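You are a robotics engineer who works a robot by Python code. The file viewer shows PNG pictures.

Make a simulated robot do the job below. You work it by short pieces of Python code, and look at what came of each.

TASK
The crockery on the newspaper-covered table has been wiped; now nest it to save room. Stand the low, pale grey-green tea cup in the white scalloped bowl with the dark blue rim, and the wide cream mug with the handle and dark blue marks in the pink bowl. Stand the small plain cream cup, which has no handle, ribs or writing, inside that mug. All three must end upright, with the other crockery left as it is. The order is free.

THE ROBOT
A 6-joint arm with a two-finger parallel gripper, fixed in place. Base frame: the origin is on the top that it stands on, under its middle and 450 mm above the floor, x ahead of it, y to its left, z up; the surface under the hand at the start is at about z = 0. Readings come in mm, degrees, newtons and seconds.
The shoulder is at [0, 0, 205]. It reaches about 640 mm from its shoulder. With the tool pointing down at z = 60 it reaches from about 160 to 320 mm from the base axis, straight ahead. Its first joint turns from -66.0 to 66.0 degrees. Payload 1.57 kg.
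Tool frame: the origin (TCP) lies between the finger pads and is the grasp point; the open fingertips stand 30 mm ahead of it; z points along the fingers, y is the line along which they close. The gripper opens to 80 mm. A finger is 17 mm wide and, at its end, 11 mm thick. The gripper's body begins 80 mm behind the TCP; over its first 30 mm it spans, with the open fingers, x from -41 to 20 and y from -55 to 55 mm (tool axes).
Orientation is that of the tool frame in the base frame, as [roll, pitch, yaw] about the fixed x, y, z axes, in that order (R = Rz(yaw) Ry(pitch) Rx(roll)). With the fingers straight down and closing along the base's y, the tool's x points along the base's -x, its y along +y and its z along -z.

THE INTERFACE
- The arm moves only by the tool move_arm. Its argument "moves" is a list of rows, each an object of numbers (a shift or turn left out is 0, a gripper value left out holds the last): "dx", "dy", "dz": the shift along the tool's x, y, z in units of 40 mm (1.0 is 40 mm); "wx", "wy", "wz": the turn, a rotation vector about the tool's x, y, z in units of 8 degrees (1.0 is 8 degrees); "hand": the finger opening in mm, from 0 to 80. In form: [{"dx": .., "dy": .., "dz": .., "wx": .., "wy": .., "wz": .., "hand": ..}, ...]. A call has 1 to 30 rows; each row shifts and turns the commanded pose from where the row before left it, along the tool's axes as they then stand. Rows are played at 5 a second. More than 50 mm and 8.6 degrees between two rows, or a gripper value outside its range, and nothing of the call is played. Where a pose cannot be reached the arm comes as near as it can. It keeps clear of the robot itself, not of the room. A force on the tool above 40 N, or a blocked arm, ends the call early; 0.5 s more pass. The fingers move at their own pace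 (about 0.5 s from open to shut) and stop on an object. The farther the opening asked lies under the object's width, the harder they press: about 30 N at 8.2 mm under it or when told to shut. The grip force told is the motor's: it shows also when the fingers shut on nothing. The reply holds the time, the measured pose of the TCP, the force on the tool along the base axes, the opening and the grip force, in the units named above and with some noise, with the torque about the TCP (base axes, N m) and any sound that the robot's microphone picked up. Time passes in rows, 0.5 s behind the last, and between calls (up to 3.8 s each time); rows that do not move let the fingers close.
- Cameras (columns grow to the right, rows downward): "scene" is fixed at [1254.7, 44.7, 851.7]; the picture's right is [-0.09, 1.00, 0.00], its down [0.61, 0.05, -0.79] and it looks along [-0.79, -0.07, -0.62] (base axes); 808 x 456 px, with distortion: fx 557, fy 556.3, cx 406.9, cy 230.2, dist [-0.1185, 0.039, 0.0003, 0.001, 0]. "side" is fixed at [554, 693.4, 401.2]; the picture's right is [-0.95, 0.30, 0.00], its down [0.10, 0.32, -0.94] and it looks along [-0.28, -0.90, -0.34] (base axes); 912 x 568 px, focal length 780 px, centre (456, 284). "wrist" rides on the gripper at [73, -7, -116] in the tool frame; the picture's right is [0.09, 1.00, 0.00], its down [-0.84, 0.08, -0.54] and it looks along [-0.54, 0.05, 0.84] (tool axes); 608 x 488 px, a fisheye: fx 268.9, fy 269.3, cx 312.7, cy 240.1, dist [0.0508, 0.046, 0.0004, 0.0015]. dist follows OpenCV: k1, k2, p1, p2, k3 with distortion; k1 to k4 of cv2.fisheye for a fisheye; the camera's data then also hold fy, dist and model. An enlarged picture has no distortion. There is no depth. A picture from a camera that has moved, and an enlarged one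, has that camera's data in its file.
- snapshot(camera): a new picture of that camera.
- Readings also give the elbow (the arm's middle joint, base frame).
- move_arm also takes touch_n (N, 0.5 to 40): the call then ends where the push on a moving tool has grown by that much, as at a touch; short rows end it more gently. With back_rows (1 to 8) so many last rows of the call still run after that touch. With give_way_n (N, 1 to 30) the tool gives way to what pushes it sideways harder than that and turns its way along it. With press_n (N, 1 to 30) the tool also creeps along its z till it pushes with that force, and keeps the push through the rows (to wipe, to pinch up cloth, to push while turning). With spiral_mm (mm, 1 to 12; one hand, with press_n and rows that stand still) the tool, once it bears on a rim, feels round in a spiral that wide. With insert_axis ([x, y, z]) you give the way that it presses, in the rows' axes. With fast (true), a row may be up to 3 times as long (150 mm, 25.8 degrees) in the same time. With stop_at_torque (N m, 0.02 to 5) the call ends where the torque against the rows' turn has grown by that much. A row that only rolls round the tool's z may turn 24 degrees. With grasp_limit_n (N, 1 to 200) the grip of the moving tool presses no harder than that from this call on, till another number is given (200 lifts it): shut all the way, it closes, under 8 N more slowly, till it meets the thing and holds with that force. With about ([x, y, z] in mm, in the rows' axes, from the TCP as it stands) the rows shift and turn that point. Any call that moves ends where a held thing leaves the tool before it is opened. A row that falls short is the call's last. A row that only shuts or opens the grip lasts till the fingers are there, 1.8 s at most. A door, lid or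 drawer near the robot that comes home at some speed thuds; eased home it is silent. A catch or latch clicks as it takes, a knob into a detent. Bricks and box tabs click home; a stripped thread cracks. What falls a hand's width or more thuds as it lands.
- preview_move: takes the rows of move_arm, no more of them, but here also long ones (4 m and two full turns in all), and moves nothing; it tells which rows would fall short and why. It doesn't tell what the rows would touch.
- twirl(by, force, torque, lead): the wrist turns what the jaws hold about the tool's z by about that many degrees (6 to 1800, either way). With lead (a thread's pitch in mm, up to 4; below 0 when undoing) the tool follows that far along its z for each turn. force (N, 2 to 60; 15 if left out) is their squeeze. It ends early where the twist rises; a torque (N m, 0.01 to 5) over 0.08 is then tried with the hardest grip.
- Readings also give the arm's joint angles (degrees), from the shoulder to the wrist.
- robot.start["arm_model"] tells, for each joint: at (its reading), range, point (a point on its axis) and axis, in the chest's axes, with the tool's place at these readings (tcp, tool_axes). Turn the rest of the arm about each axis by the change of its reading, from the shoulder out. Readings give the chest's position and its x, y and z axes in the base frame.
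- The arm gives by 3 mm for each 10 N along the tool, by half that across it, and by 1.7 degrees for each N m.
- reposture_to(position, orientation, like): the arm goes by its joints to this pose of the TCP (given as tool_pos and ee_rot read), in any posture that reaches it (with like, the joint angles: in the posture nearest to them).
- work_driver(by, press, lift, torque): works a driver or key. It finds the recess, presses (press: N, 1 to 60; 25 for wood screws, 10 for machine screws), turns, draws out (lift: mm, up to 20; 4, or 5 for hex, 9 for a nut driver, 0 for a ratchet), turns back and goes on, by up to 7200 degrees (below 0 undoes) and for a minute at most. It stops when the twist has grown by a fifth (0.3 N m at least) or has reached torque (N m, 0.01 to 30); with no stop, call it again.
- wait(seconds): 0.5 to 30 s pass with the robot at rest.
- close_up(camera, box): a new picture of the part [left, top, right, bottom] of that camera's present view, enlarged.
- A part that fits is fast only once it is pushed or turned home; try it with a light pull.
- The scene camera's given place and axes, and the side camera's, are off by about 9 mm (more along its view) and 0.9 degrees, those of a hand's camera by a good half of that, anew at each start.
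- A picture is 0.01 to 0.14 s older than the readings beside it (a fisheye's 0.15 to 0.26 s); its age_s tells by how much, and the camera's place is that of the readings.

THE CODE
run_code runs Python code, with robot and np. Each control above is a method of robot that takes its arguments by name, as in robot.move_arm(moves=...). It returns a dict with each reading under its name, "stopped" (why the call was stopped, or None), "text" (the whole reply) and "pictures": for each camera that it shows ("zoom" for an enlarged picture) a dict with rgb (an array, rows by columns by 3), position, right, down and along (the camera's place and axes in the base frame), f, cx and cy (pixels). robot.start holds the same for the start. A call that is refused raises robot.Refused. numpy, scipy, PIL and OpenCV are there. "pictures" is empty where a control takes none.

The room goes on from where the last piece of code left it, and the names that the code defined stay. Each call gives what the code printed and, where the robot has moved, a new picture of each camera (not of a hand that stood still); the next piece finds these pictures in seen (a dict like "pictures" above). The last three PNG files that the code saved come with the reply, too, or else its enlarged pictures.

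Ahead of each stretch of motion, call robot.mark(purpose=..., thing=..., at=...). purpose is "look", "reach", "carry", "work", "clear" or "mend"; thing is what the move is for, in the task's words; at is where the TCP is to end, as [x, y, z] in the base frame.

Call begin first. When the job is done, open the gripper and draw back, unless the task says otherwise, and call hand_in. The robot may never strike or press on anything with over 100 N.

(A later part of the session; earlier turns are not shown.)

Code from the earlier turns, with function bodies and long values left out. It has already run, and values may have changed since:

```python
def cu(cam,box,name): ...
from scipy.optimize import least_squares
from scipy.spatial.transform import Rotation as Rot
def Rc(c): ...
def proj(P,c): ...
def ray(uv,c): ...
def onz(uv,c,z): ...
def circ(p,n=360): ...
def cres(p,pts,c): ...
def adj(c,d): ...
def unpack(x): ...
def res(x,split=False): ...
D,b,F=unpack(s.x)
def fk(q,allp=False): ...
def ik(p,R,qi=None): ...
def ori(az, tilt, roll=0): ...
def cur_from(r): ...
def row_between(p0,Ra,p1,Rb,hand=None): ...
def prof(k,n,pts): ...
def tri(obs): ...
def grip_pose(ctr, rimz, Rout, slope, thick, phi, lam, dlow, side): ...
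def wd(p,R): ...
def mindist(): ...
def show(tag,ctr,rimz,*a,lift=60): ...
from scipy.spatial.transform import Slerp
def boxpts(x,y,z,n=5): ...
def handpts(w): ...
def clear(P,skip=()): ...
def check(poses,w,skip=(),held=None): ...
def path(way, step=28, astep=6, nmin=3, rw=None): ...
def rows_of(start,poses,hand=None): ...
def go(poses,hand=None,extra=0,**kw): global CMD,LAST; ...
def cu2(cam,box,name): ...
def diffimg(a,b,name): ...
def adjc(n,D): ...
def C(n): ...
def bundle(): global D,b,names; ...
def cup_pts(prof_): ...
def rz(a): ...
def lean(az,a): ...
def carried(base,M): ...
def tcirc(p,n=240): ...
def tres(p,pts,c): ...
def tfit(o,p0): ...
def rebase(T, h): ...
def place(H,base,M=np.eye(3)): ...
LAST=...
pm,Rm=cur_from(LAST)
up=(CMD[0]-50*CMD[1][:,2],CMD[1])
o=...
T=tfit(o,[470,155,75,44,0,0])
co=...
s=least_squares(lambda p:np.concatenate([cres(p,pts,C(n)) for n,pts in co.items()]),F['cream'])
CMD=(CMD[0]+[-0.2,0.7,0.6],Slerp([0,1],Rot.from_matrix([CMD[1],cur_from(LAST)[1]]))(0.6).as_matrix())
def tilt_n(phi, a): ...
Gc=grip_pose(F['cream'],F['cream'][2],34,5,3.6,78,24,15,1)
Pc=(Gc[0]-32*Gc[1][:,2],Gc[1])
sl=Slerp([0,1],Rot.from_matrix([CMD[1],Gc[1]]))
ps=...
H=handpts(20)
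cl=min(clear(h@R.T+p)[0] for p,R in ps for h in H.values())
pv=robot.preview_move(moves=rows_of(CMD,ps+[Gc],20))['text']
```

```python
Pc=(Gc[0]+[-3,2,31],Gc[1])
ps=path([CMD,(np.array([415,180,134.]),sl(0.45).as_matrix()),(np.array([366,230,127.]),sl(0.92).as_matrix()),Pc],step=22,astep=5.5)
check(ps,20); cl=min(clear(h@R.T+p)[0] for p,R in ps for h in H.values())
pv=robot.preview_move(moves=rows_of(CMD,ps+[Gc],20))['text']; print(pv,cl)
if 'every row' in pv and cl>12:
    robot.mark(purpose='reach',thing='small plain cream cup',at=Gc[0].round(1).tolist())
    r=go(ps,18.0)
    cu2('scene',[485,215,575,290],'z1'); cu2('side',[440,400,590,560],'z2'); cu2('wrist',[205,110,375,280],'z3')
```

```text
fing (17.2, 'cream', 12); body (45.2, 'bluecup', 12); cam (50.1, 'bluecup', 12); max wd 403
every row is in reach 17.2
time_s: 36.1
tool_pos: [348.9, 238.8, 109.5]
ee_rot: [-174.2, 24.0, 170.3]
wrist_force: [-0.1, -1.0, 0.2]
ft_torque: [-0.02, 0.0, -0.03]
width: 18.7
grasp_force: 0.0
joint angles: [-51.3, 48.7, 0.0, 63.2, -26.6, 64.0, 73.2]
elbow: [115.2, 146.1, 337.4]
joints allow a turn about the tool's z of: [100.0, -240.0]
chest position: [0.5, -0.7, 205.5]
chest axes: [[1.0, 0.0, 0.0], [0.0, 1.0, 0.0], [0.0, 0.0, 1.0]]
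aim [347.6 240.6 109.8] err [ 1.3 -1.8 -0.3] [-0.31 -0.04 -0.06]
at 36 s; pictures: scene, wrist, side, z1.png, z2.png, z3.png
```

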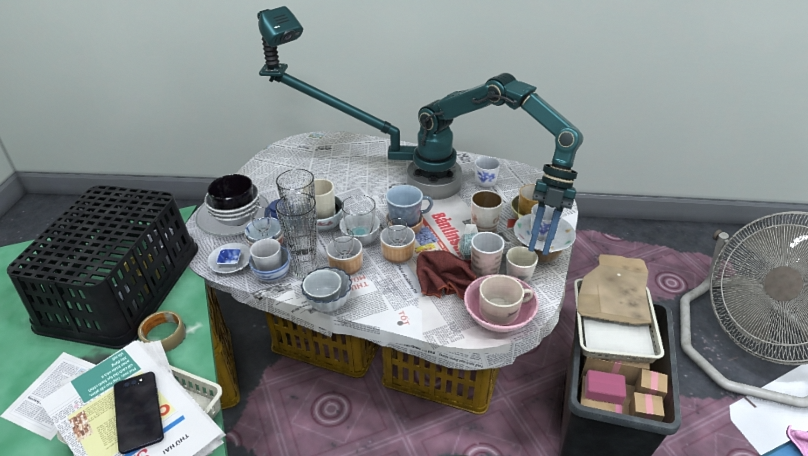

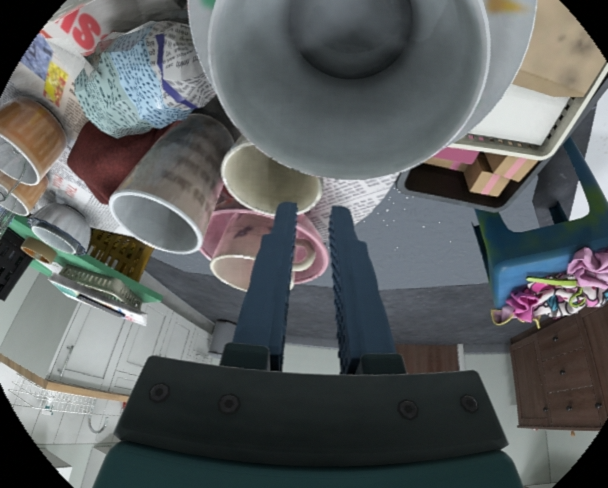

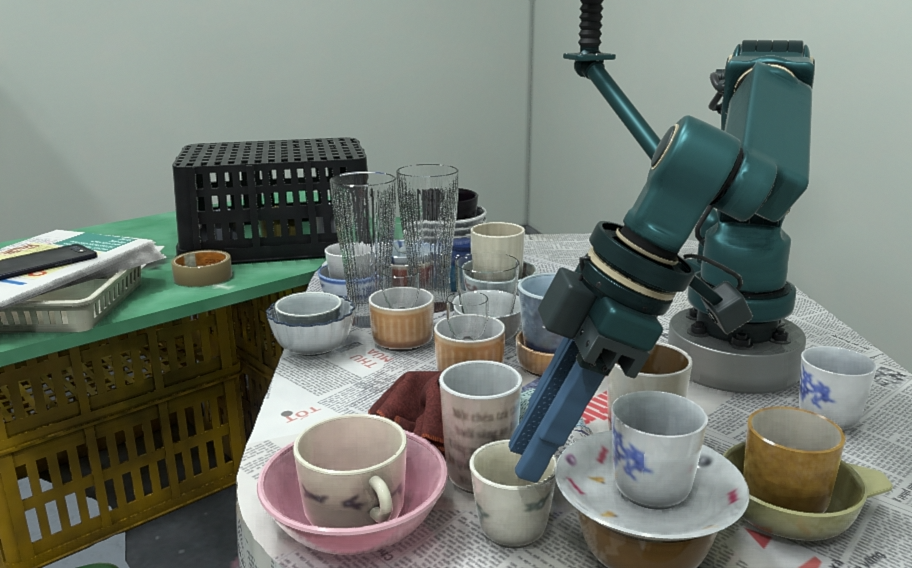

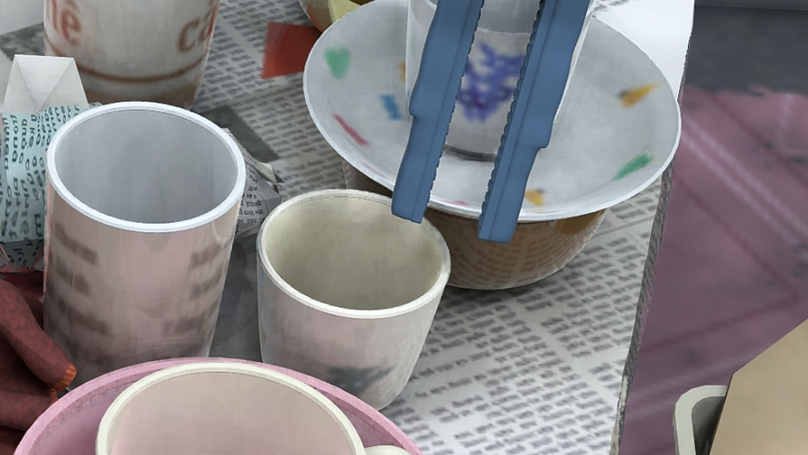

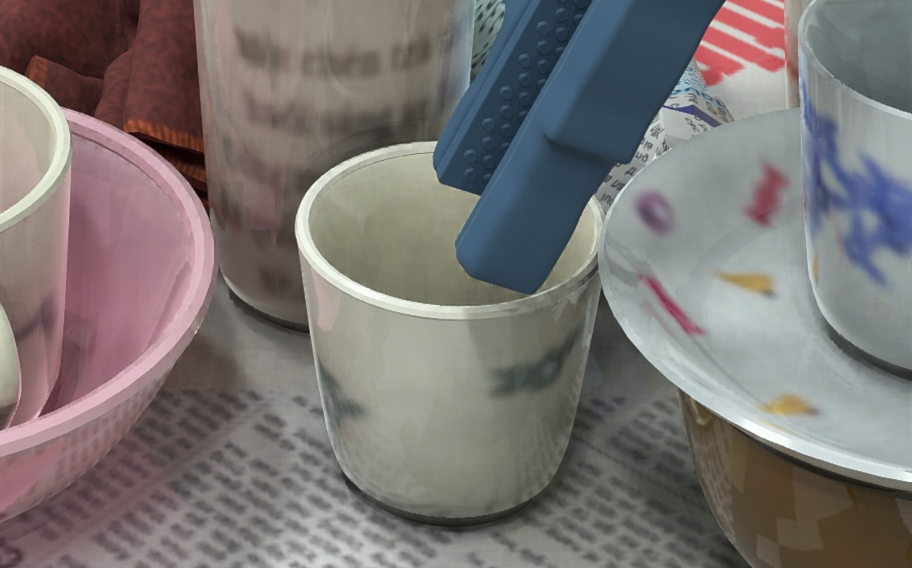

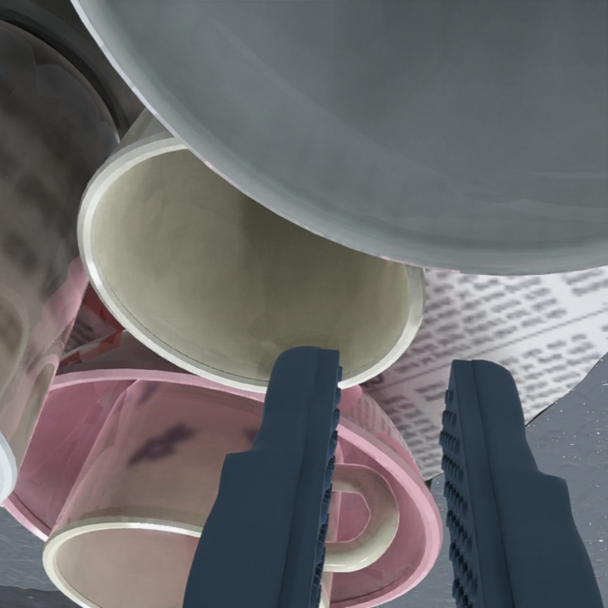

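```python
pm,Rm=cur_from(LAST); w=18.7/2
ob=[('z1',(420,224),(-8.5,-w,30)),('z1',(390,214),(-8.5,-w-10.5,30)),('z1',(478,238),(-8.5,w,30)),('z1',(510,244),(-8.5,w+10.5,30)),
    ('z2',(439,183),(-8.5,-w,30)),('z2',(466,276),(-8.5,w+10.5,30)),('z2',(535,296),(8.5,w+10.5,30))]
s=least_squares(lambda d:np.concatenate([(proj(pm+d+Rm@np.array(v),C(n))[0]-uv)*np.linalg.norm(pm-C(n)['position'])/C(n)['f'] for n,uv,v in ob]),np.zeros(3))
print('fingers seen minus read',s.x.round(1),s.fun.round(1)); dF=s.x
co={'z1':[(256,240),(268,212),(300,194),(335,189),(380,194),(440,235),(451,265),(440,295),(405,315),(365,319),(310,307),(270,277)],
    'z2':[(295,225),(310,190),(360,157),(420,142),(595,200),(598,260),(560,298),(500,318),(450,320),(380,309),(320,276)],
    'z3':[(78,225),(90,180),(130,147),(170,137),(424,275),(423,310),(400,355),(355,385),(250,391),(190,373),(130,333),(90,277)]}
for ks in (('z1','z2'),):
    s=least_squares(lambda p:np.concatenate([cres(p,co[n],C(n)) for n in ks]),F['cream']); print('cream',ks,s.x.round(1),'-> arm frame',(s.x[:3]-dF).round(1))
s=least_squares(lambda p:cres([*p,34.0],co['z3'],C('z3')),F['cream'][:3]); print('wrist',s.x.round(1))
```

```text
fingers seen minus read [-2.6  1.7  1.2] [ 1.  -0.4  1.1  0.4 -0.7 -0.4 -1.4  0.3  0.  -0.  -0.8 -0.3  0.6  0.3]
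cream ('z1', 'z2') [352.6 204.9  62.6  34.4] -> arm frame [355.2 203.3  61.4]
wrist [351.7 204.7  59.4]
at 36 s; pictures: none, as the robot has not moved
```

```python
Gc=grip_pose(np.array([353.0,205.2]),61.7,34,5,3.6,78,24,15,1)
ps=path([CMD,Gc],step=7)
check(ps,18.7,skip=('cream',))
r=go(ps,None,touch_n=4)
if r['stopped'] is None:
    r=robot.move_arm(moves=[{'hand':0.0},{'hand':0.0}]); LAST=r; print(r['text'])
cu2('scene',[485,215,575,290],'z4'); cu2('side',[440,400,590,560],'z5')
```

```text
fing (8.8, 'plate', 6); body (16.7, 'bluecup', 6); cam (17.9, 'bluecup', 6); max wd 395
time_s: 38.1
tool_pos: [351.0, 237.4, 77.9]
ee_rot: [-174.2, 23.9, 170.3]
wrist_force: [-0.3, 0.1, 0.0]
ft_torque: [-0.03, -0.02, 0.02]
width: 18.7
grasp_force: 0.1
joint angles: [-50.8, 51.8, 0.0, 66.9, -28.3, 57.7, 76.2]
elbow: [121.9, 149.3, 325.8]
joints allow a turn about the tool's z of: [90.0, -240.0]
chest position: [0.5, -0.7, 205.5]
chest axes: [[1.0, 0.0, 0.0], [0.0, 1.0, 0.0], [0.0, 0.0, 1.0]]
aim [351.1 238.9  77.7] err [-0.1 -1.5  0.2] [-0.3   0.05 -0.06]
time_s: 38.9
tool_pos: [350.9, 237.3, 78.2]
ee_rot: [-174.1, 23.9, 170.3]
wrist_force: [-0.2, -0.7, 1.2]
mean force: [0.03, -0.44, 0.48]
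ft_torque: [-0.09, 0.03, 0.03]
width: 4.4
grasp_force: 30.0
joint angles: [-50.8, 51.8, 0.0, 66.7, -28.3, 57.9, 76.1]
elbow: [121.9, 149.3, 325.8]
joints allow a turn about the tool's z of: [90.0, -240.0]
chest position: [0.5, -0.7, 205.5]
chest axes: [[1.0, 0.0, 0.0], [0.0, 1.0, 0.0], [0.0, 0.0, 1.0]]
at 39 s; pictures: scene, wrist, side, z4.png, z5.png
```

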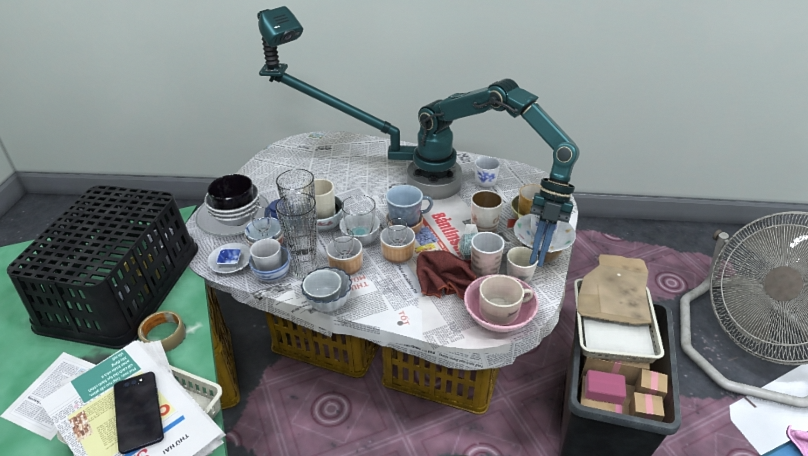

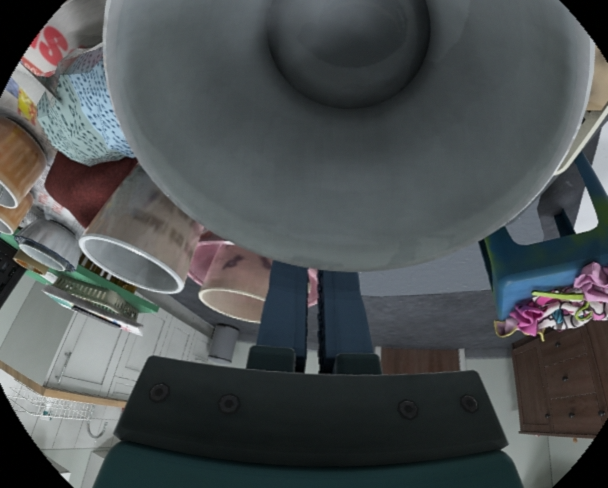

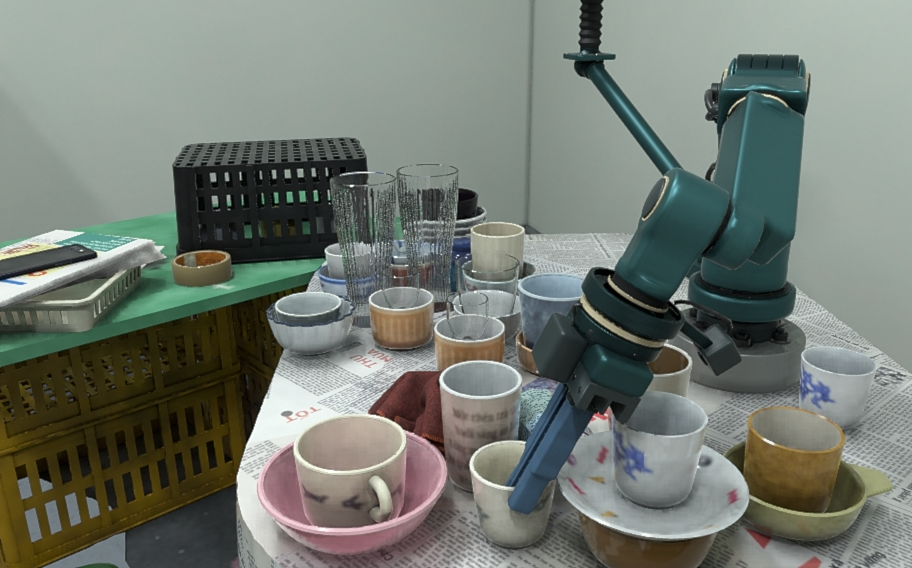

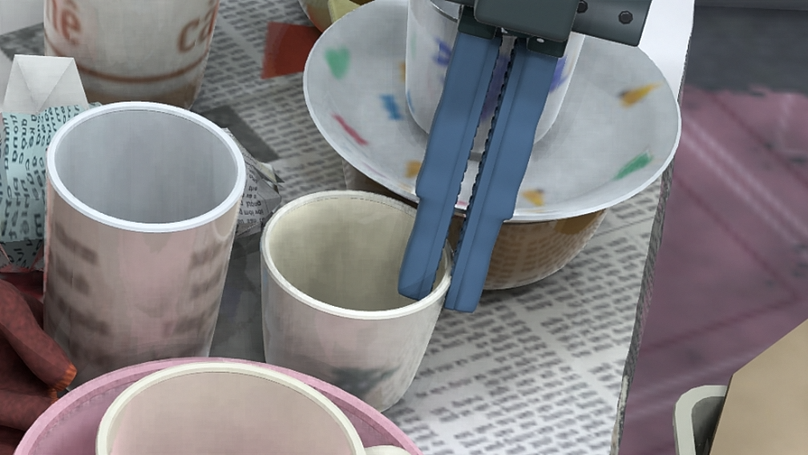

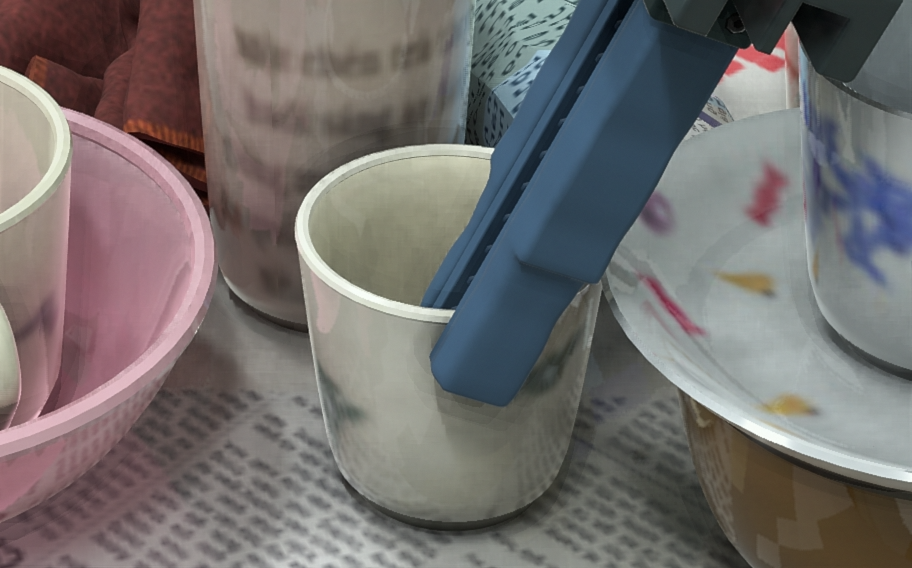

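```python
Hc=dict(base=np.array([353.1,206.3,0]),M=np.eye(3),p=CMD[0].copy(),R=CMD[1].copy())
b0=Hc['base']
ps=[place(Hc,b0+d) for d in [(1,-0.2,0.6),(3.5,-0.6,1.5),(6.5,-1,3),(8.5,-1,6.5),(10,-1,12),(10.7,-1,18),(11,-1,22)]]
# clearance of the cup's body to the saucer's rim, the tall cup and the pink bowl
CRE=cup_pts([(0,22),(5,26),(12,28),(20,29.3),(30,30.5),(40,31.5),(50,32.6),(57,33.4),(63,34.2)])
heldC=(CRE+b0-CMD[0])@CMD[1]
for p,R in ps:
    P=heldC@R.T+p; print([clear(P,[k for k in F if k!=j]) for j in('plate','tall','pink')])
robot.mark(purpose='carry',thing='small plain cream cup',at=place(Hc,[470,155,19],lean(115,8)@rz(37))[0].round(1).tolist())
r=go(ps,0)
cu2('scene',[485,215,575,290],'z6'); cu2('side',[425,390,585,560],'z7')
```

```text
[(-0.8, 'plate'), (8.6, 'tall'), (18.8, 'pink')]
[(1.5, 'plate'), (8.3, 'tall'), (16.6, 'pink')]
[(4.3, 'plate'), (8.3, 'tall'), (14.2, 'pink')]
[(6.2, 'plate'), (8.7, 'tall'), (12.3, 'pink')]
[(8.2, 'plate'), (8.9, 'tall'), (11.9, 'pink')]
[(9.5, 'plate'), (9.0, 'tall'), (11.3, 'pink')]
[(10.6, 'plate'), (9.0, 'tall'), (11.9, 'pink')]
time_s: 40.8
tool_pos: [361.4, 237.7, 98.7]
ee_rot: [-174.3, 23.9, 170.4]
wrist_force: [-0.6, 0.2, -0.9]
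ft_torque: [0.02, 0.0, -0.02]
width: 4.3
grasp_force: 29.7
joint angles: [-49.5, 52.4, 0.0, 59.0, -26.3, 63.7, 71.2]
elbow: [126.6, 147.8, 324.0]
joints allow a turn about the tool's z of: [100.0, -240.0]
chest position: [0.5, -0.7, 205.5]
chest axes: [[1.0, 0.0, 0.0], [0.0, 1.0, 0.0], [0.0, 0.0, 1.0]]
aim [362.1 237.9  99.7] err [-0.7 -0.2 -1. ] [-0.21  0.04  0.08]
at 41 s; pictures: scene, wrist, side, z6.png, z7.png
```

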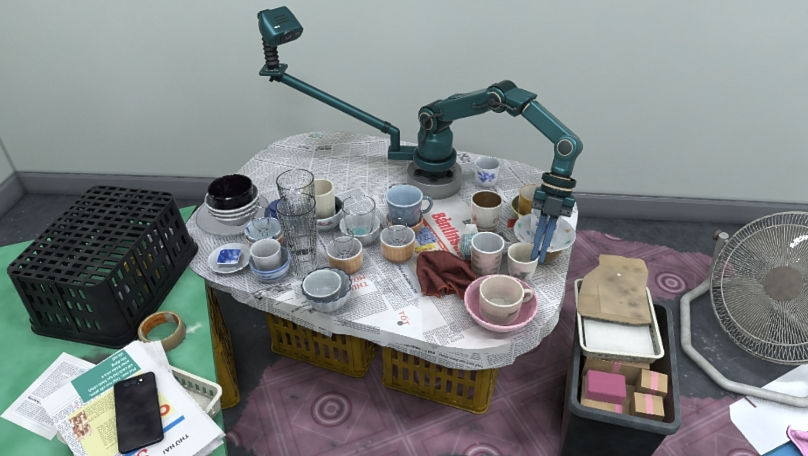

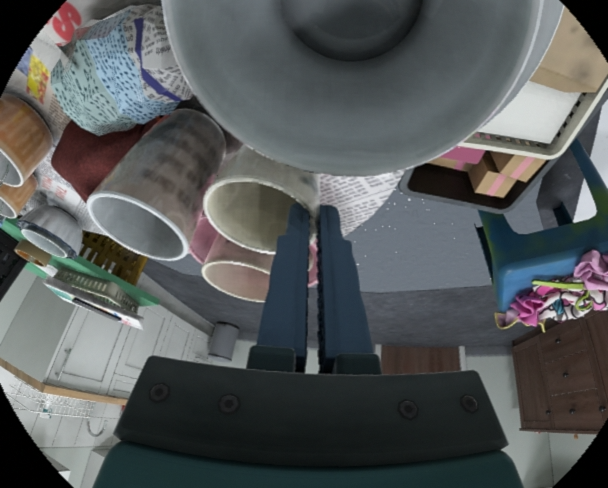

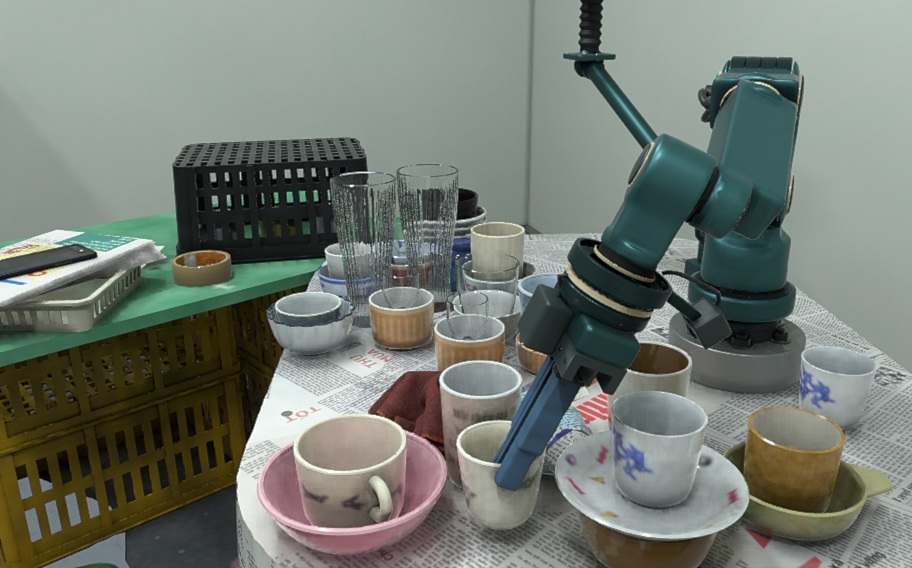

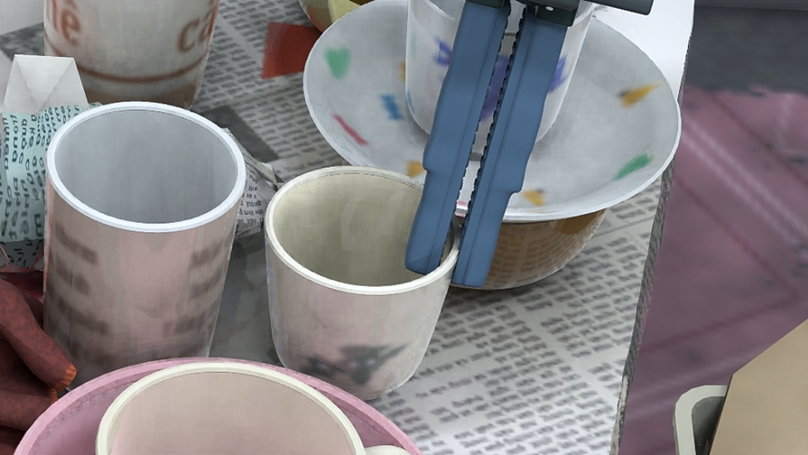

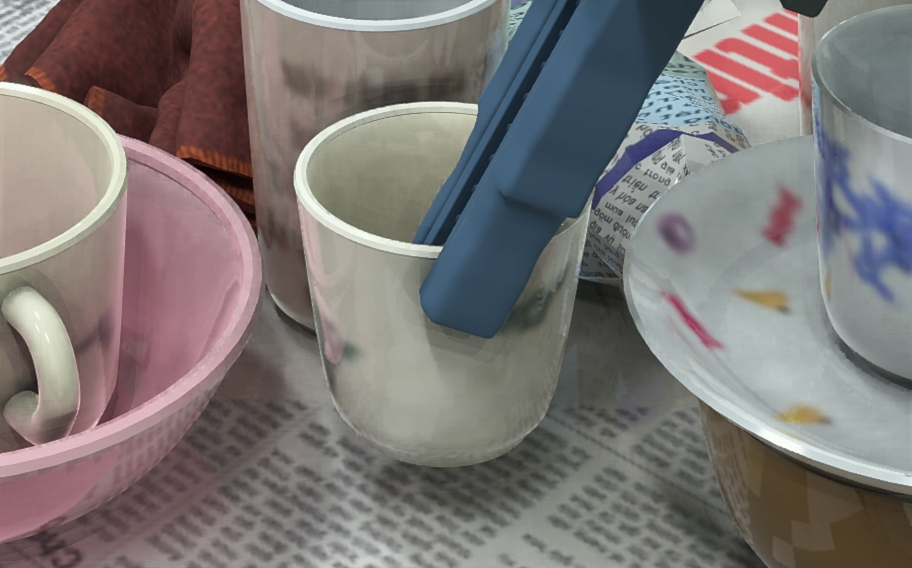

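```python
way=[CMD,place(Hc,[368,205,62],lean(25,1)@rz(4)),place(Hc,[398,192,94],lean(25,3)@rz(15)),place(Hc,[445,167,98],lean(20,4)@rz(31)),place(Hc,[470,155,88],lean(20,3)@rz(37))]
ps=path(way,step=17,astep=5)
check(ps,4.4,skip=('cream',),held=heldC); print(len(ps),ps[-1][0])
print([clear(heldC@R.T+p,('cream',)) for p,R in ps])
cl=min(clear(heldC@R.T+p,('cream',))[0] for p,R in ps)
pv=robot.preview_move(moves=rows_of(CMD,ps,0))['text']; print(pv,cl)
if 'every row' in pv and cl>7:
    r=go(ps,0)
    cu2('scene',[460,230,560,330],'a1'); cu2('side',[270,320,450,500],'a2'); cu2('wrist',[185,110,365,290],'a3')
```

```text
fing (31.1, 'plate', 0); body (42.9, 'bluecup', 0); cam (42.2, 'bluecup', 0); held (8.9, 'tall', 1); max wd 410
15 [444.97211984 178.45622629 165.04310487]
[(9.0, 'tall'), (8.9, 'tall'), (9.6, 'tall'), (10.7, 'tall'), (12.3, 'tall'), (12.3, 'tall'), (14.4, 'tall'), (17.7, 'tall'), (20.9, 'mug'), (21.0, 'mug'), (20.8, 'mug'), (18.7, 'mug'), (14.9, 'mug'), (12.2, 'mug'), (11.2, 'mug')]
every row is in reach 8.9
time_s: 44.3
tool_pos: [443.8, 178.4, 165.0]
ee_rot: [-173.7, 26.9, -152.2]
wrist_force: [-0.7, -0.1, -0.5]
ft_torque: [0.0, 0.02, 0.01]
width: 4.3
grasp_force: 29.7
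joint angles: [-29.9, 47.8, 0.0, 46.6, -8.3, 59.2, 6.3]
elbow: [160.5, 92.3, 339.1]
joints allow a turn about the tool's z of: [160.0, -170.0]
chest position: [0.5, -0.7, 205.5]
chest axes: [[1.0, 0.0, 0.0], [0.0, 1.0, 0.0], [0.0, 0.0, 1.0]]
aim [445.  178.5 165. ] err [-1.2 -0.1 -0. ] [-0.31 -0.19  0.21]
at 44 s; pictures: scene, wrist, side, a1.png, a2.png, a3.png
```

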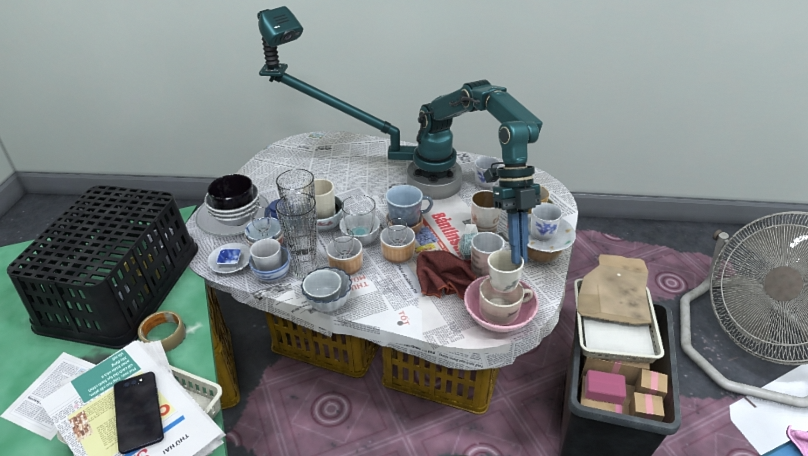

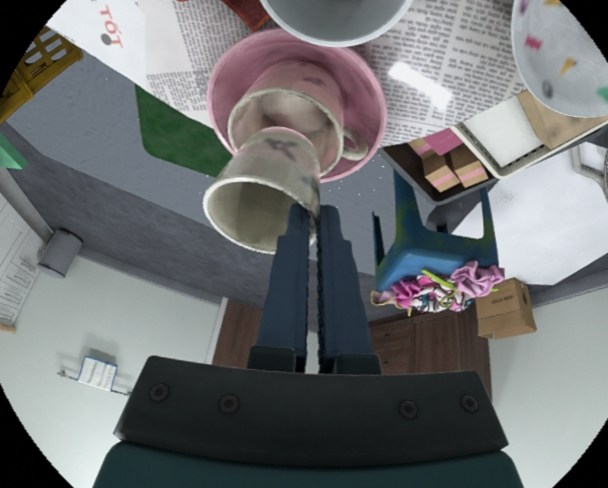

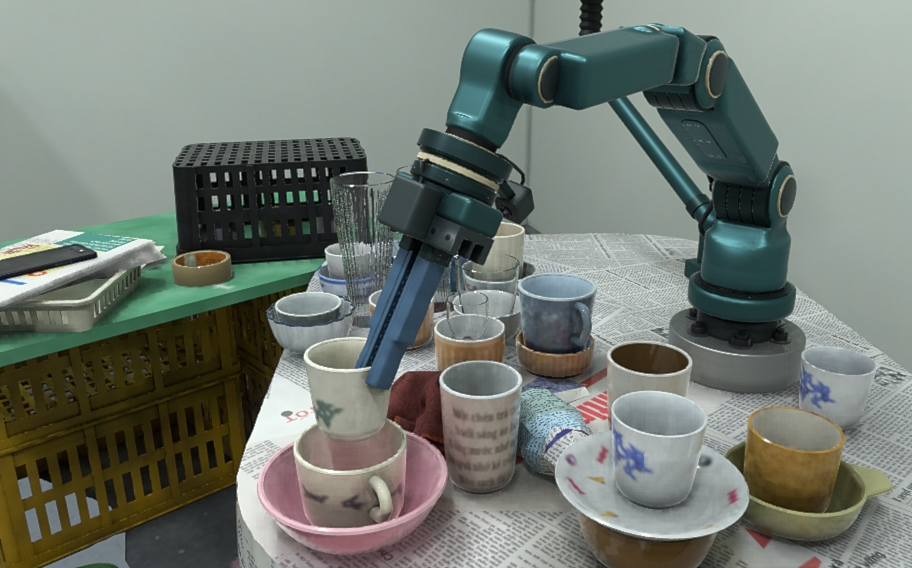

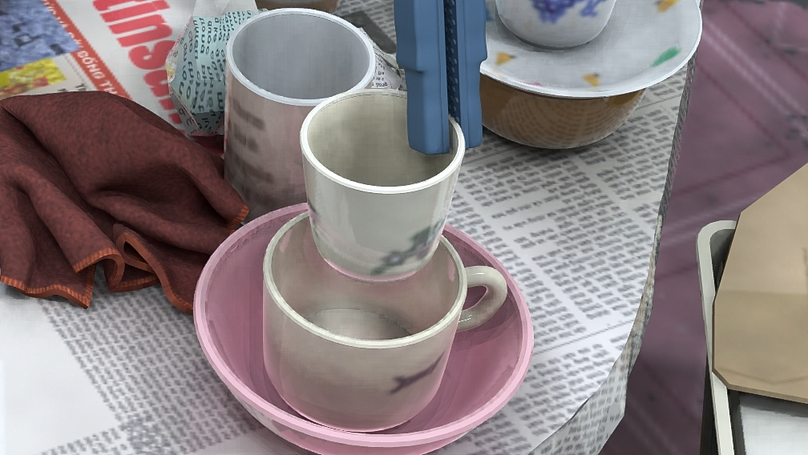

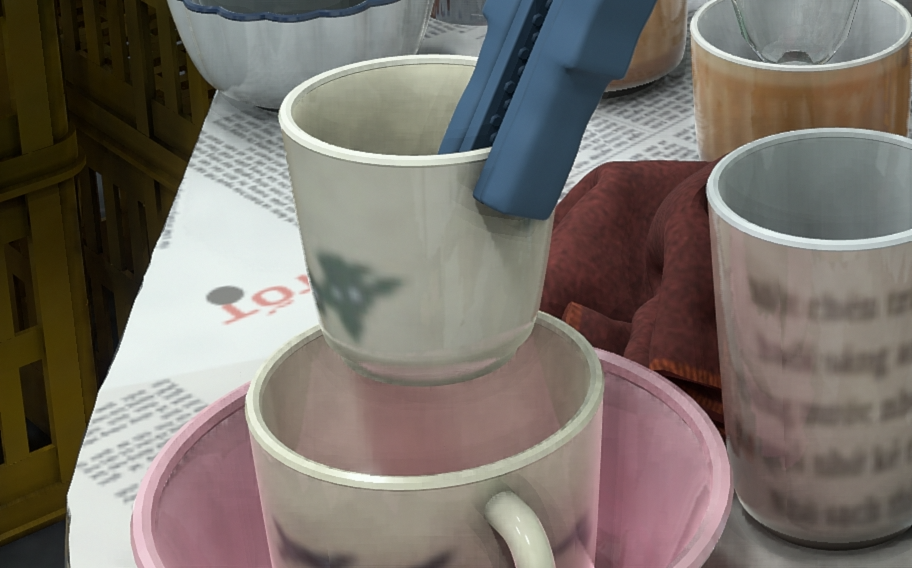

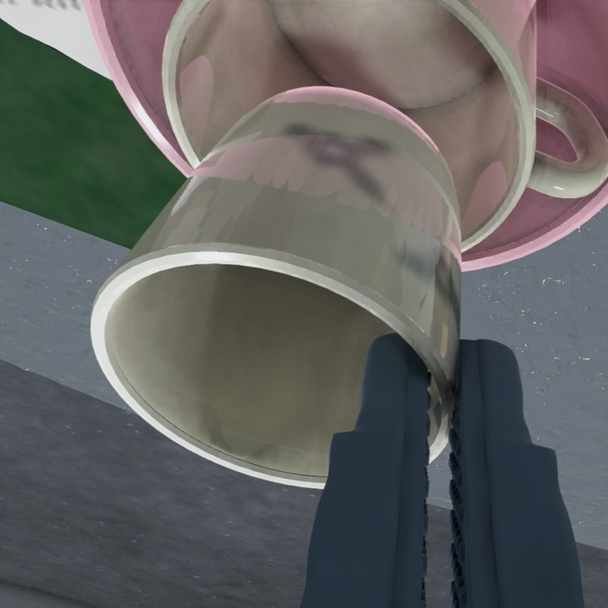

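```python
o={'a1':[(299,136),(310,110),(340,94),(375,89),(405,92),(455,120),(465,145),(455,172),(425,189),(385,194),(340,185),(310,163)],
   'a2':[(278,113),(292,87),(340,65),(410,55),(470,57),(485,161),(430,167),(370,163),(315,150),(287,133)],
   'a3':[(90,325),(103,285),(145,254),(205,242),(270,247),(340,274),(400,315),(445,370),(445,440),(320,488),(250,478),(180,450),(125,403),(98,362)]}
T=tfit({k:o[k] for k in('a1','a2')},[467,154,150,34,0,0]); T3=tfit(o,T)
mo={'a1':[(263,266),(274,235),(303,213),(448,241),(463,265),(467,290),(455,322),(425,342),(380,349),(330,338),(285,310)],
    'a2':[(245,400),(260,365),(315,326),(545,314),(585,338),(605,378),(590,420),(540,460),(470,484),(400,490),(320,478),(265,445)]}
Tm=tfit(mo,[470,155,75,44,0,0])
print('expected',(np.array([470,155,88])+lean(20,3)@[0,0,62.8]).round(1),np.degrees(Rot.from_matrix(lean(20,3)).as_rotvec()).round(1))
cu2('wrist',[215,60,365,200],'a4')
```

```text
['a1', 'a2'] [466.2 154.4 150.5  34.6   2.   -3. ] rms 0.25
['a1', 'a2', 'a3'] [465.8 152.7 149.7  34.9   2.3  -3.5] rms 1.04
['a1', 'a2'] [ 4.701e+02  1.553e+02  7.500e+01  4.430e+01 -6.000e-01 -2.000e-01] rms 0.41
expected [466.9 153.9 150.7] [ 1.  -2.8  0. ]
at 44 s; pictures: a4.png
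```

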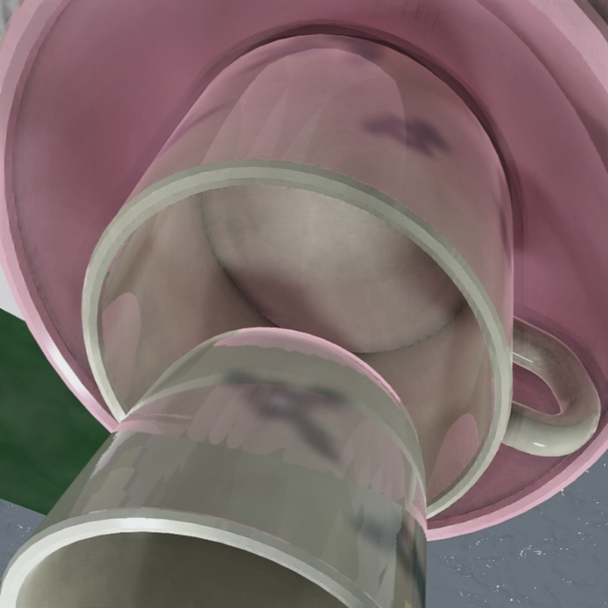

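```python
rimw=[(82,310),(100,240),(160,185),(260,159),(360,175),(450,240),(500,320),(512,400),(490,465),(440,510),(100,395)]
s=least_squares(lambda p:cres([p[0],p[1],75.2,p[2]],rimw,C('a4')),[470,155,44]); print('rim in wrist',s.x.round(1)); cw=s.x[:2]
rimi=[(100,310),(118,250),(175,203),(260,184),(350,198),(435,252),(480,325),(492,400),(473,460),(432,500),(115,390)]
s=least_squares(lambda p:cres([p[0],p[1],75.2,p[2]],rimi,C('a4')),[470,155,40]); print('inner rim in wrist',s.x.round(1))
fl=[(201,200),(207,245),(235,290),(270,322),(370,353),(420,345),(460,315)]
s=least_squares(lambda p:np.r_[cres([*cw,p[0],p[1]],fl,C('a4')),cres([470.1,155.3,p[0],p[1]],[(305,318),(350,308),(390,320),(408,333)],C('a1'))],[16,33]); print('floor',s.x.round(1),s.fun.round(1))
Hc=rebase(np.r_[466.2,154.2,150.4,34.2,1.9,-3.0],62.8)
heldC=(CRE@Hc['M'].T+Hc['base']-CMD[0])@CMD[1]
FO=boxpts((-8.5,8.5),(2.2,2.2+11.5),(5,30),18)
mc=np.array([470.1,155.3]); RIM=75.2; FLOOR=15.8
def rin(z): return 40.2-(RIM-z)*0.05
CD=cup_pts([(0,22),(5,26),(12,28)]+[(z,28+(z-12)*(6.2/51)) for z in np.arange(14,63.1,1)])
n=np.array([np.cos(np.radians(115)),np.sin(np.radians(115))])
for th in (0,5,7,9,11,13):
    M=lean(115,th); zb=FLOOR-(CD@M.T)[:,2].min(); best=None
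    for off in np.arange(-7,10,0.5):
        base=np.r_[mc+off*n,zb]; P=CD@M.T+base; P=P[P[:,2]<RIM]; c1=(rin(P[:,2])-np.hypot(*(P[:,:2]-mc).T)).min()
        p,R=place(Hc,base,M@rz(37)@rz(0)) if False else place(Hc,base,M)
        Q=FO@R.T+p; zl=Q[:,2].min(); Q=Q[Q[:,2]<RIM]; c2=(rin(Q[:,2])-np.hypot(*(Q[:,:2]-mc).T)).min() if len(Q) else 9
        if best is None or min(c1,c2)>best[0]: best=(round(min(c1,c2),1),off,round(c1,1),round(c2,1),'finger low',round(zl-RIM,1),'wd',round(wd(p,R)),'zb',round(zb,1))
    print(th,best)
```

```text
rim in wrist [467.6 151.8  43.8]
inner rim in wrist [467.9 151.7  40.2]
floor [15.6 36.1] [ 1.2 -0.7 -0.7 -0.7 -0.5 -1.1 -0.2  1.3  0.   0.6  1.1]
0 (np.float64(1.0), np.float64(-5.5), np.float64(1.0), np.float64(1.2), 'finger low', np.float64(-13.8), 'wd', 407, 'zb', np.float64(15.8))
5 (np.float64(0.8), np.float64(0.0), np.float64(1.2), np.float64(0.8), 'finger low', np.float64(-8.4), 'wd', 409, 'zb', np.float64(17.7))
7 (np.float64(1.1), np.float64(2.0), np.float64(1.1), np.float64(1.1), 'finger low', np.float64(-6.6), 'wd', 410, 'zb', np.float64(18.5))
9 (np.float64(1.3), np.float64(4.5), np.float64(1.4), np.float64(1.3), 'finger low', np.float64(-5.1), 'wd', 411, 'zb', np.float64(19.2))
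11 (np.float64(1.2), np.float64(6.5), np.float64(1.4), np.float64(1.2), 'finger low', np.float64(-3.6), 'wd', 413, 'zb', np.float64(20.0))
13 (np.float64(1.2), np.float64(8.5), np.float64(1.2), np.float64(1.2), 'finger low', np.float64(-2.1), 'wd', 414, 'zb', np.float64(20.7))
at 44 s; pictures: none, as the robot has not moved
```

```python
Mf=lean(115,9); bf=np.r_[mc+4.5*n,19.2]
ps=path([CMD,place(Hc,np.r_[mc+1.5*n,62],lean(20,1.5)@lean(115,4)),place(Hc,bf+[0,0,9.5],Mf)],step=7)
def gaps(p,R):
    P=((CD@Hc['M'].T+Hc['base']-Hc['p'])@Hc['R'])@R.T+p; P=P[P[:,2]<RIM+1]
    return round(float((rin(P[:,2])-np.hypot(*(P[:,:2]-mc).T)).min()),1) if len(P) else None
print([gaps(*q) for q in ps]); check(ps,4.4,skip=('cream','mug'))
pv=robot.preview_move(moves=rows_of(CMD,ps,0))['text']; print(pv)
if 'every row' in pv:
    r=go(ps,0,touch_n=3.0)
    cu2('scene',[470,260,545,325],'a5'); cu2('side',[285,395,425,505],'a6'); cu2('wrist',[185,140,355,290],'a7')
```

```text
[None, None, None, 14.4, 12.2, 11.0, 9.8, 8.4, 6.7, 5.2, 4.4, 3.9]
fing (12.5, 'handle', 11); body (73.9, 'tall', 11); cam (74.0, 'tall', 11); max wd 414
every row is in reach
time_s: 47.4
tool_pos: [452.7, 173.0, 109.0]
ee_rot: [176.6, 23.5, -156.4]
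wrist_force: [0.2, 0.0, -1.8]
ft_torque: [0.03, 0.05, 0.02]
width: 4.3
grasp_force: 29.8
joint angles: [-24.3, 57.2, 0.0, 39.7, 3.7, 59.5, -1.3]
elbow: [186.5, 85.3, 307.6]
joints allow a turn about the tool's z of: [170.0, -170.0]
chest position: [0.5, -0.7, 205.5]
chest axes: [[1.0, 0.0, 0.0], [0.0, 1.0, 0.0], [0.0, 0.0, 1.0]]
aim [453.  172.8 110.3] err [-0.3  0.2 -1.3] [-0.13 -0.13 -0.12]
at 47 s; pictures: scene, wrist, side, a5.png, a6.png, a7.png
```

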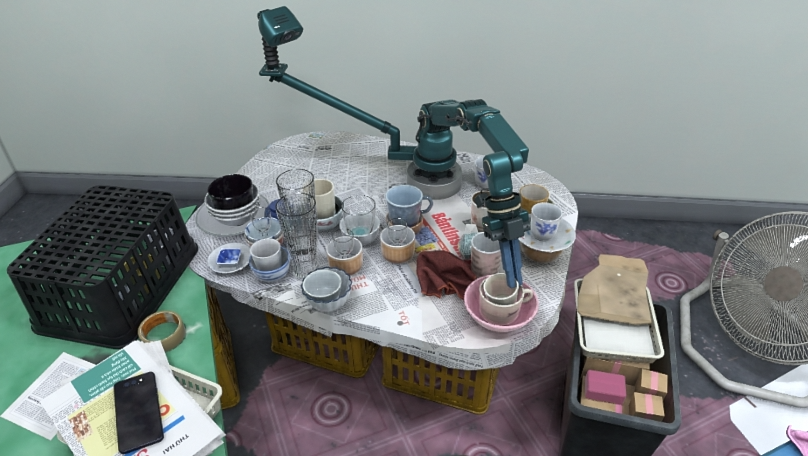

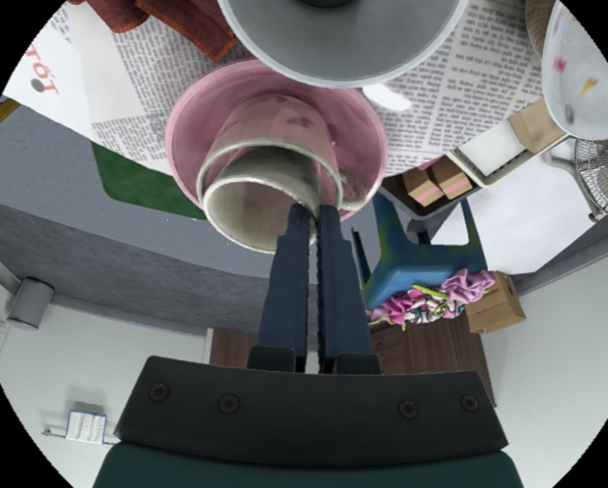

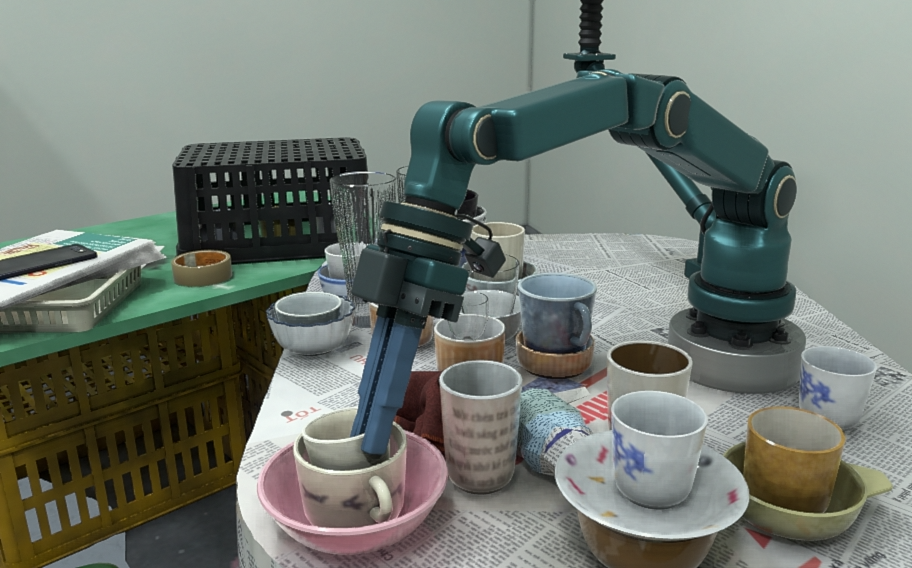

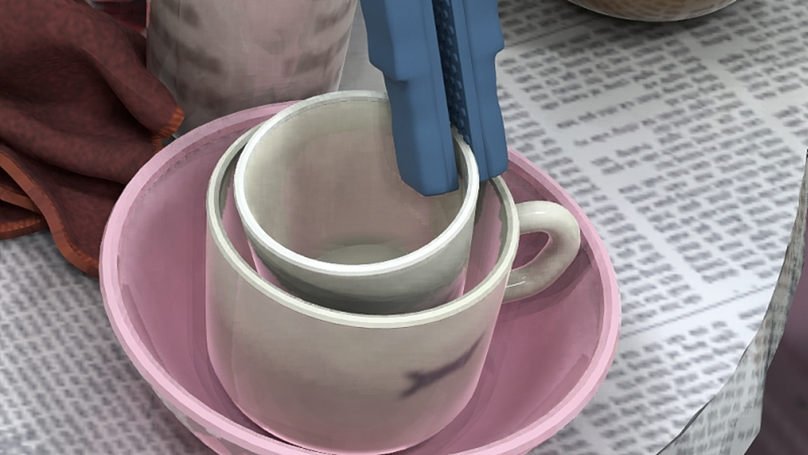

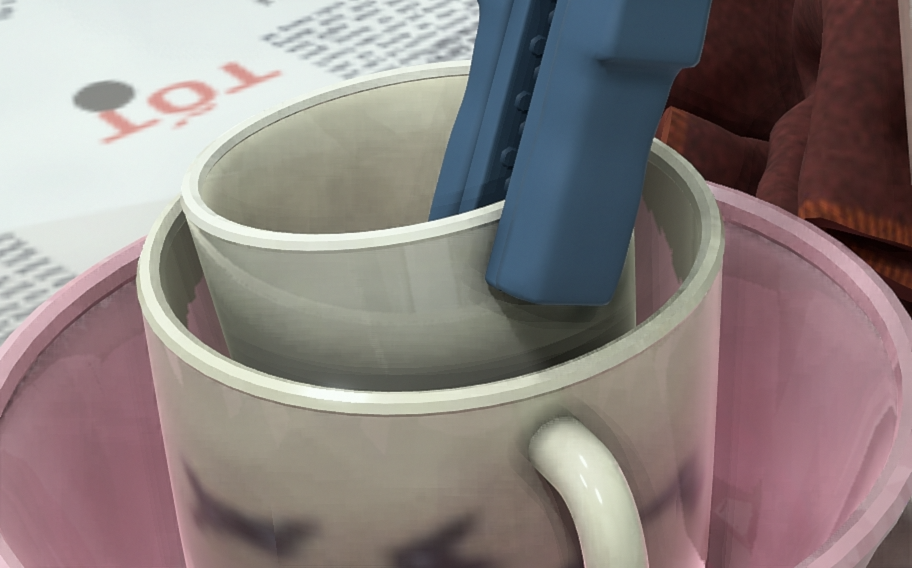

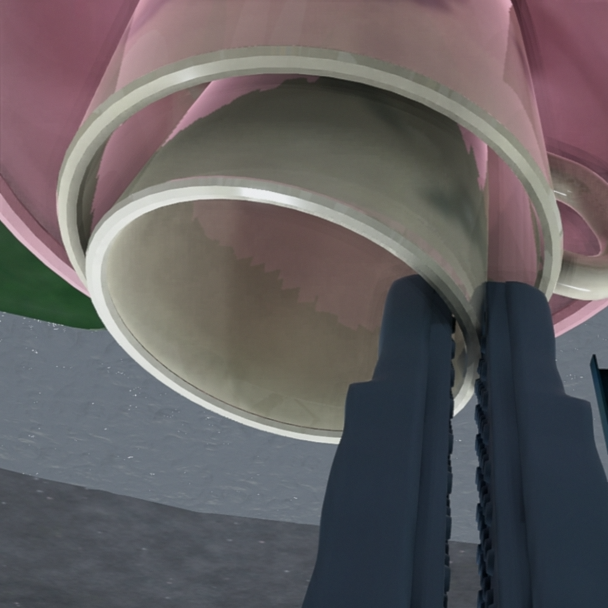

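```python
o={'a5':[(234,180),(245,143),(285,107),(340,91),(380,91),(468,145),(479,180),(468,218),(430,255),(380,273),(330,274),(275,255),(243,218)],
   'a6':[(181,192),(200,152),(260,108),(350,75),(450,60),(495,222),(420,241),(330,251),(260,247),(200,224)],
   'a7':[(86,265),(100,222),(145,189),(210,177),(280,181),(350,207),(415,250),(460,300),(470,395),(335,442),(260,430),(190,401),(130,358),(96,310)]}
mo={'a5':[(206,205),(215,165),(245,130),(505,180),(519,225),(508,270),(465,308),(400,327),(330,322),(260,292),(218,250)],
    'a6':[(137,275),(150,232),(178,200),(660,140),(705,180),(724,235),(705,295),(640,352),(550,391),(440,413),(350,414),(250,393),(170,345)],
    'a7':[(56,205),(70,150),(120,92),(200,56),(290,46),(380,60),(460,98),(525,158),(558,220),(560,275),(80,285)]}
for ks in (('a5','a6'),('a7',)):
    if len(ks)==2:
        T=tfit({k:o[k] for k in ks},[472,150,90,34,8,4]); Tm=tfit({k:mo[k] for k in ks},[470,155,75,44,0,0])
    else:
        a=least_squares(lambda p:tres([*p,*T[3:]],o['a7'],C('a7')),T[:3]).x; m=least_squares(lambda p:tres([*p,*Tm[3:]],mo['a7'],C('a7')),Tm[:3]).x
        print('wrist rel',(a-m).round(1),'fixed rel',(T[:3]-Tm[:3]).round(1))
print('planned rel',(bf+[0,0,9.5]+Mf@[0,0,62.8]-np.r_[mc,RIM]).round(1),np.degrees(Rot.from_matrix(Mf).as_rotvec()).round(1))
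```

```text
['a5', 'a6'] [472.6 151.3  90.   34.2   8.    4.5] rms 0.24
['a5', 'a6'] [4.698e+02 1.548e+02 7.460e+01 4.440e+01 2.000e-01 2.000e-01] rms 0.23
wrist rel [ 1.2 -3.9 16.7] fixed rel [ 2.8 -3.6 15.4]
planned rel [ 2.3 -4.8 15.5] [8.2 3.8 0. ]
at 47 s; pictures: none, as the robot has not moved
```

```python
P0=CMD[0].copy(); Rf=CMD[1]
ps=[(P0+np.r_[-1.4*n*min(1,(i+1)/2),-(i+1)*1.0],Rf) for i in range(14)]
r=go(ps,0,touch_n=2.5)
pm,Rm=cur_from(r); print('down by',109.4-pm[2])
cu2('scene',[470,260,545,325],'a8'); cu2('side',[285,395,425,505],'a9'); cu2('wrist',[185,140,355,290],'a10')
```

```text
time_s: 50.5
tool_pos: [453.4, 170.7, 101.0]
ee_rot: [176.6, 23.6, -156.3]
wrist_force: [-0.9, 0.6, -0.1]
ft_torque: [-0.02, -0.03, 0.01]
width: 4.3
grasp_force: 29.6
joint angles: [-24.0, 57.6, 0.0, 41.7, 3.9, 57.1, -1.8]
elbow: [184.9, 82.5, 305.7]
joints allow a turn about the tool's z of: [170.0, -170.0]
chest position: [0.5, -0.7, 205.5]
chest axes: [[1.0, 0.0, 0.0], [0.0, 1.0, 0.0], [0.0, 0.0, 1.0]]
stopped in row 13: the force on the tool changed by as much as was asked; the commanded pose now lies on the row's line, as far along as the tool got
aim [453.6 171.5  96.3] err [-0.2 -0.8  4.7] [-0.09 -0.22 -0.02]
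down by 8.400000000000006
at 50 s; pictures: scene, wrist, side, a8.png, a9.png, a10.png
```

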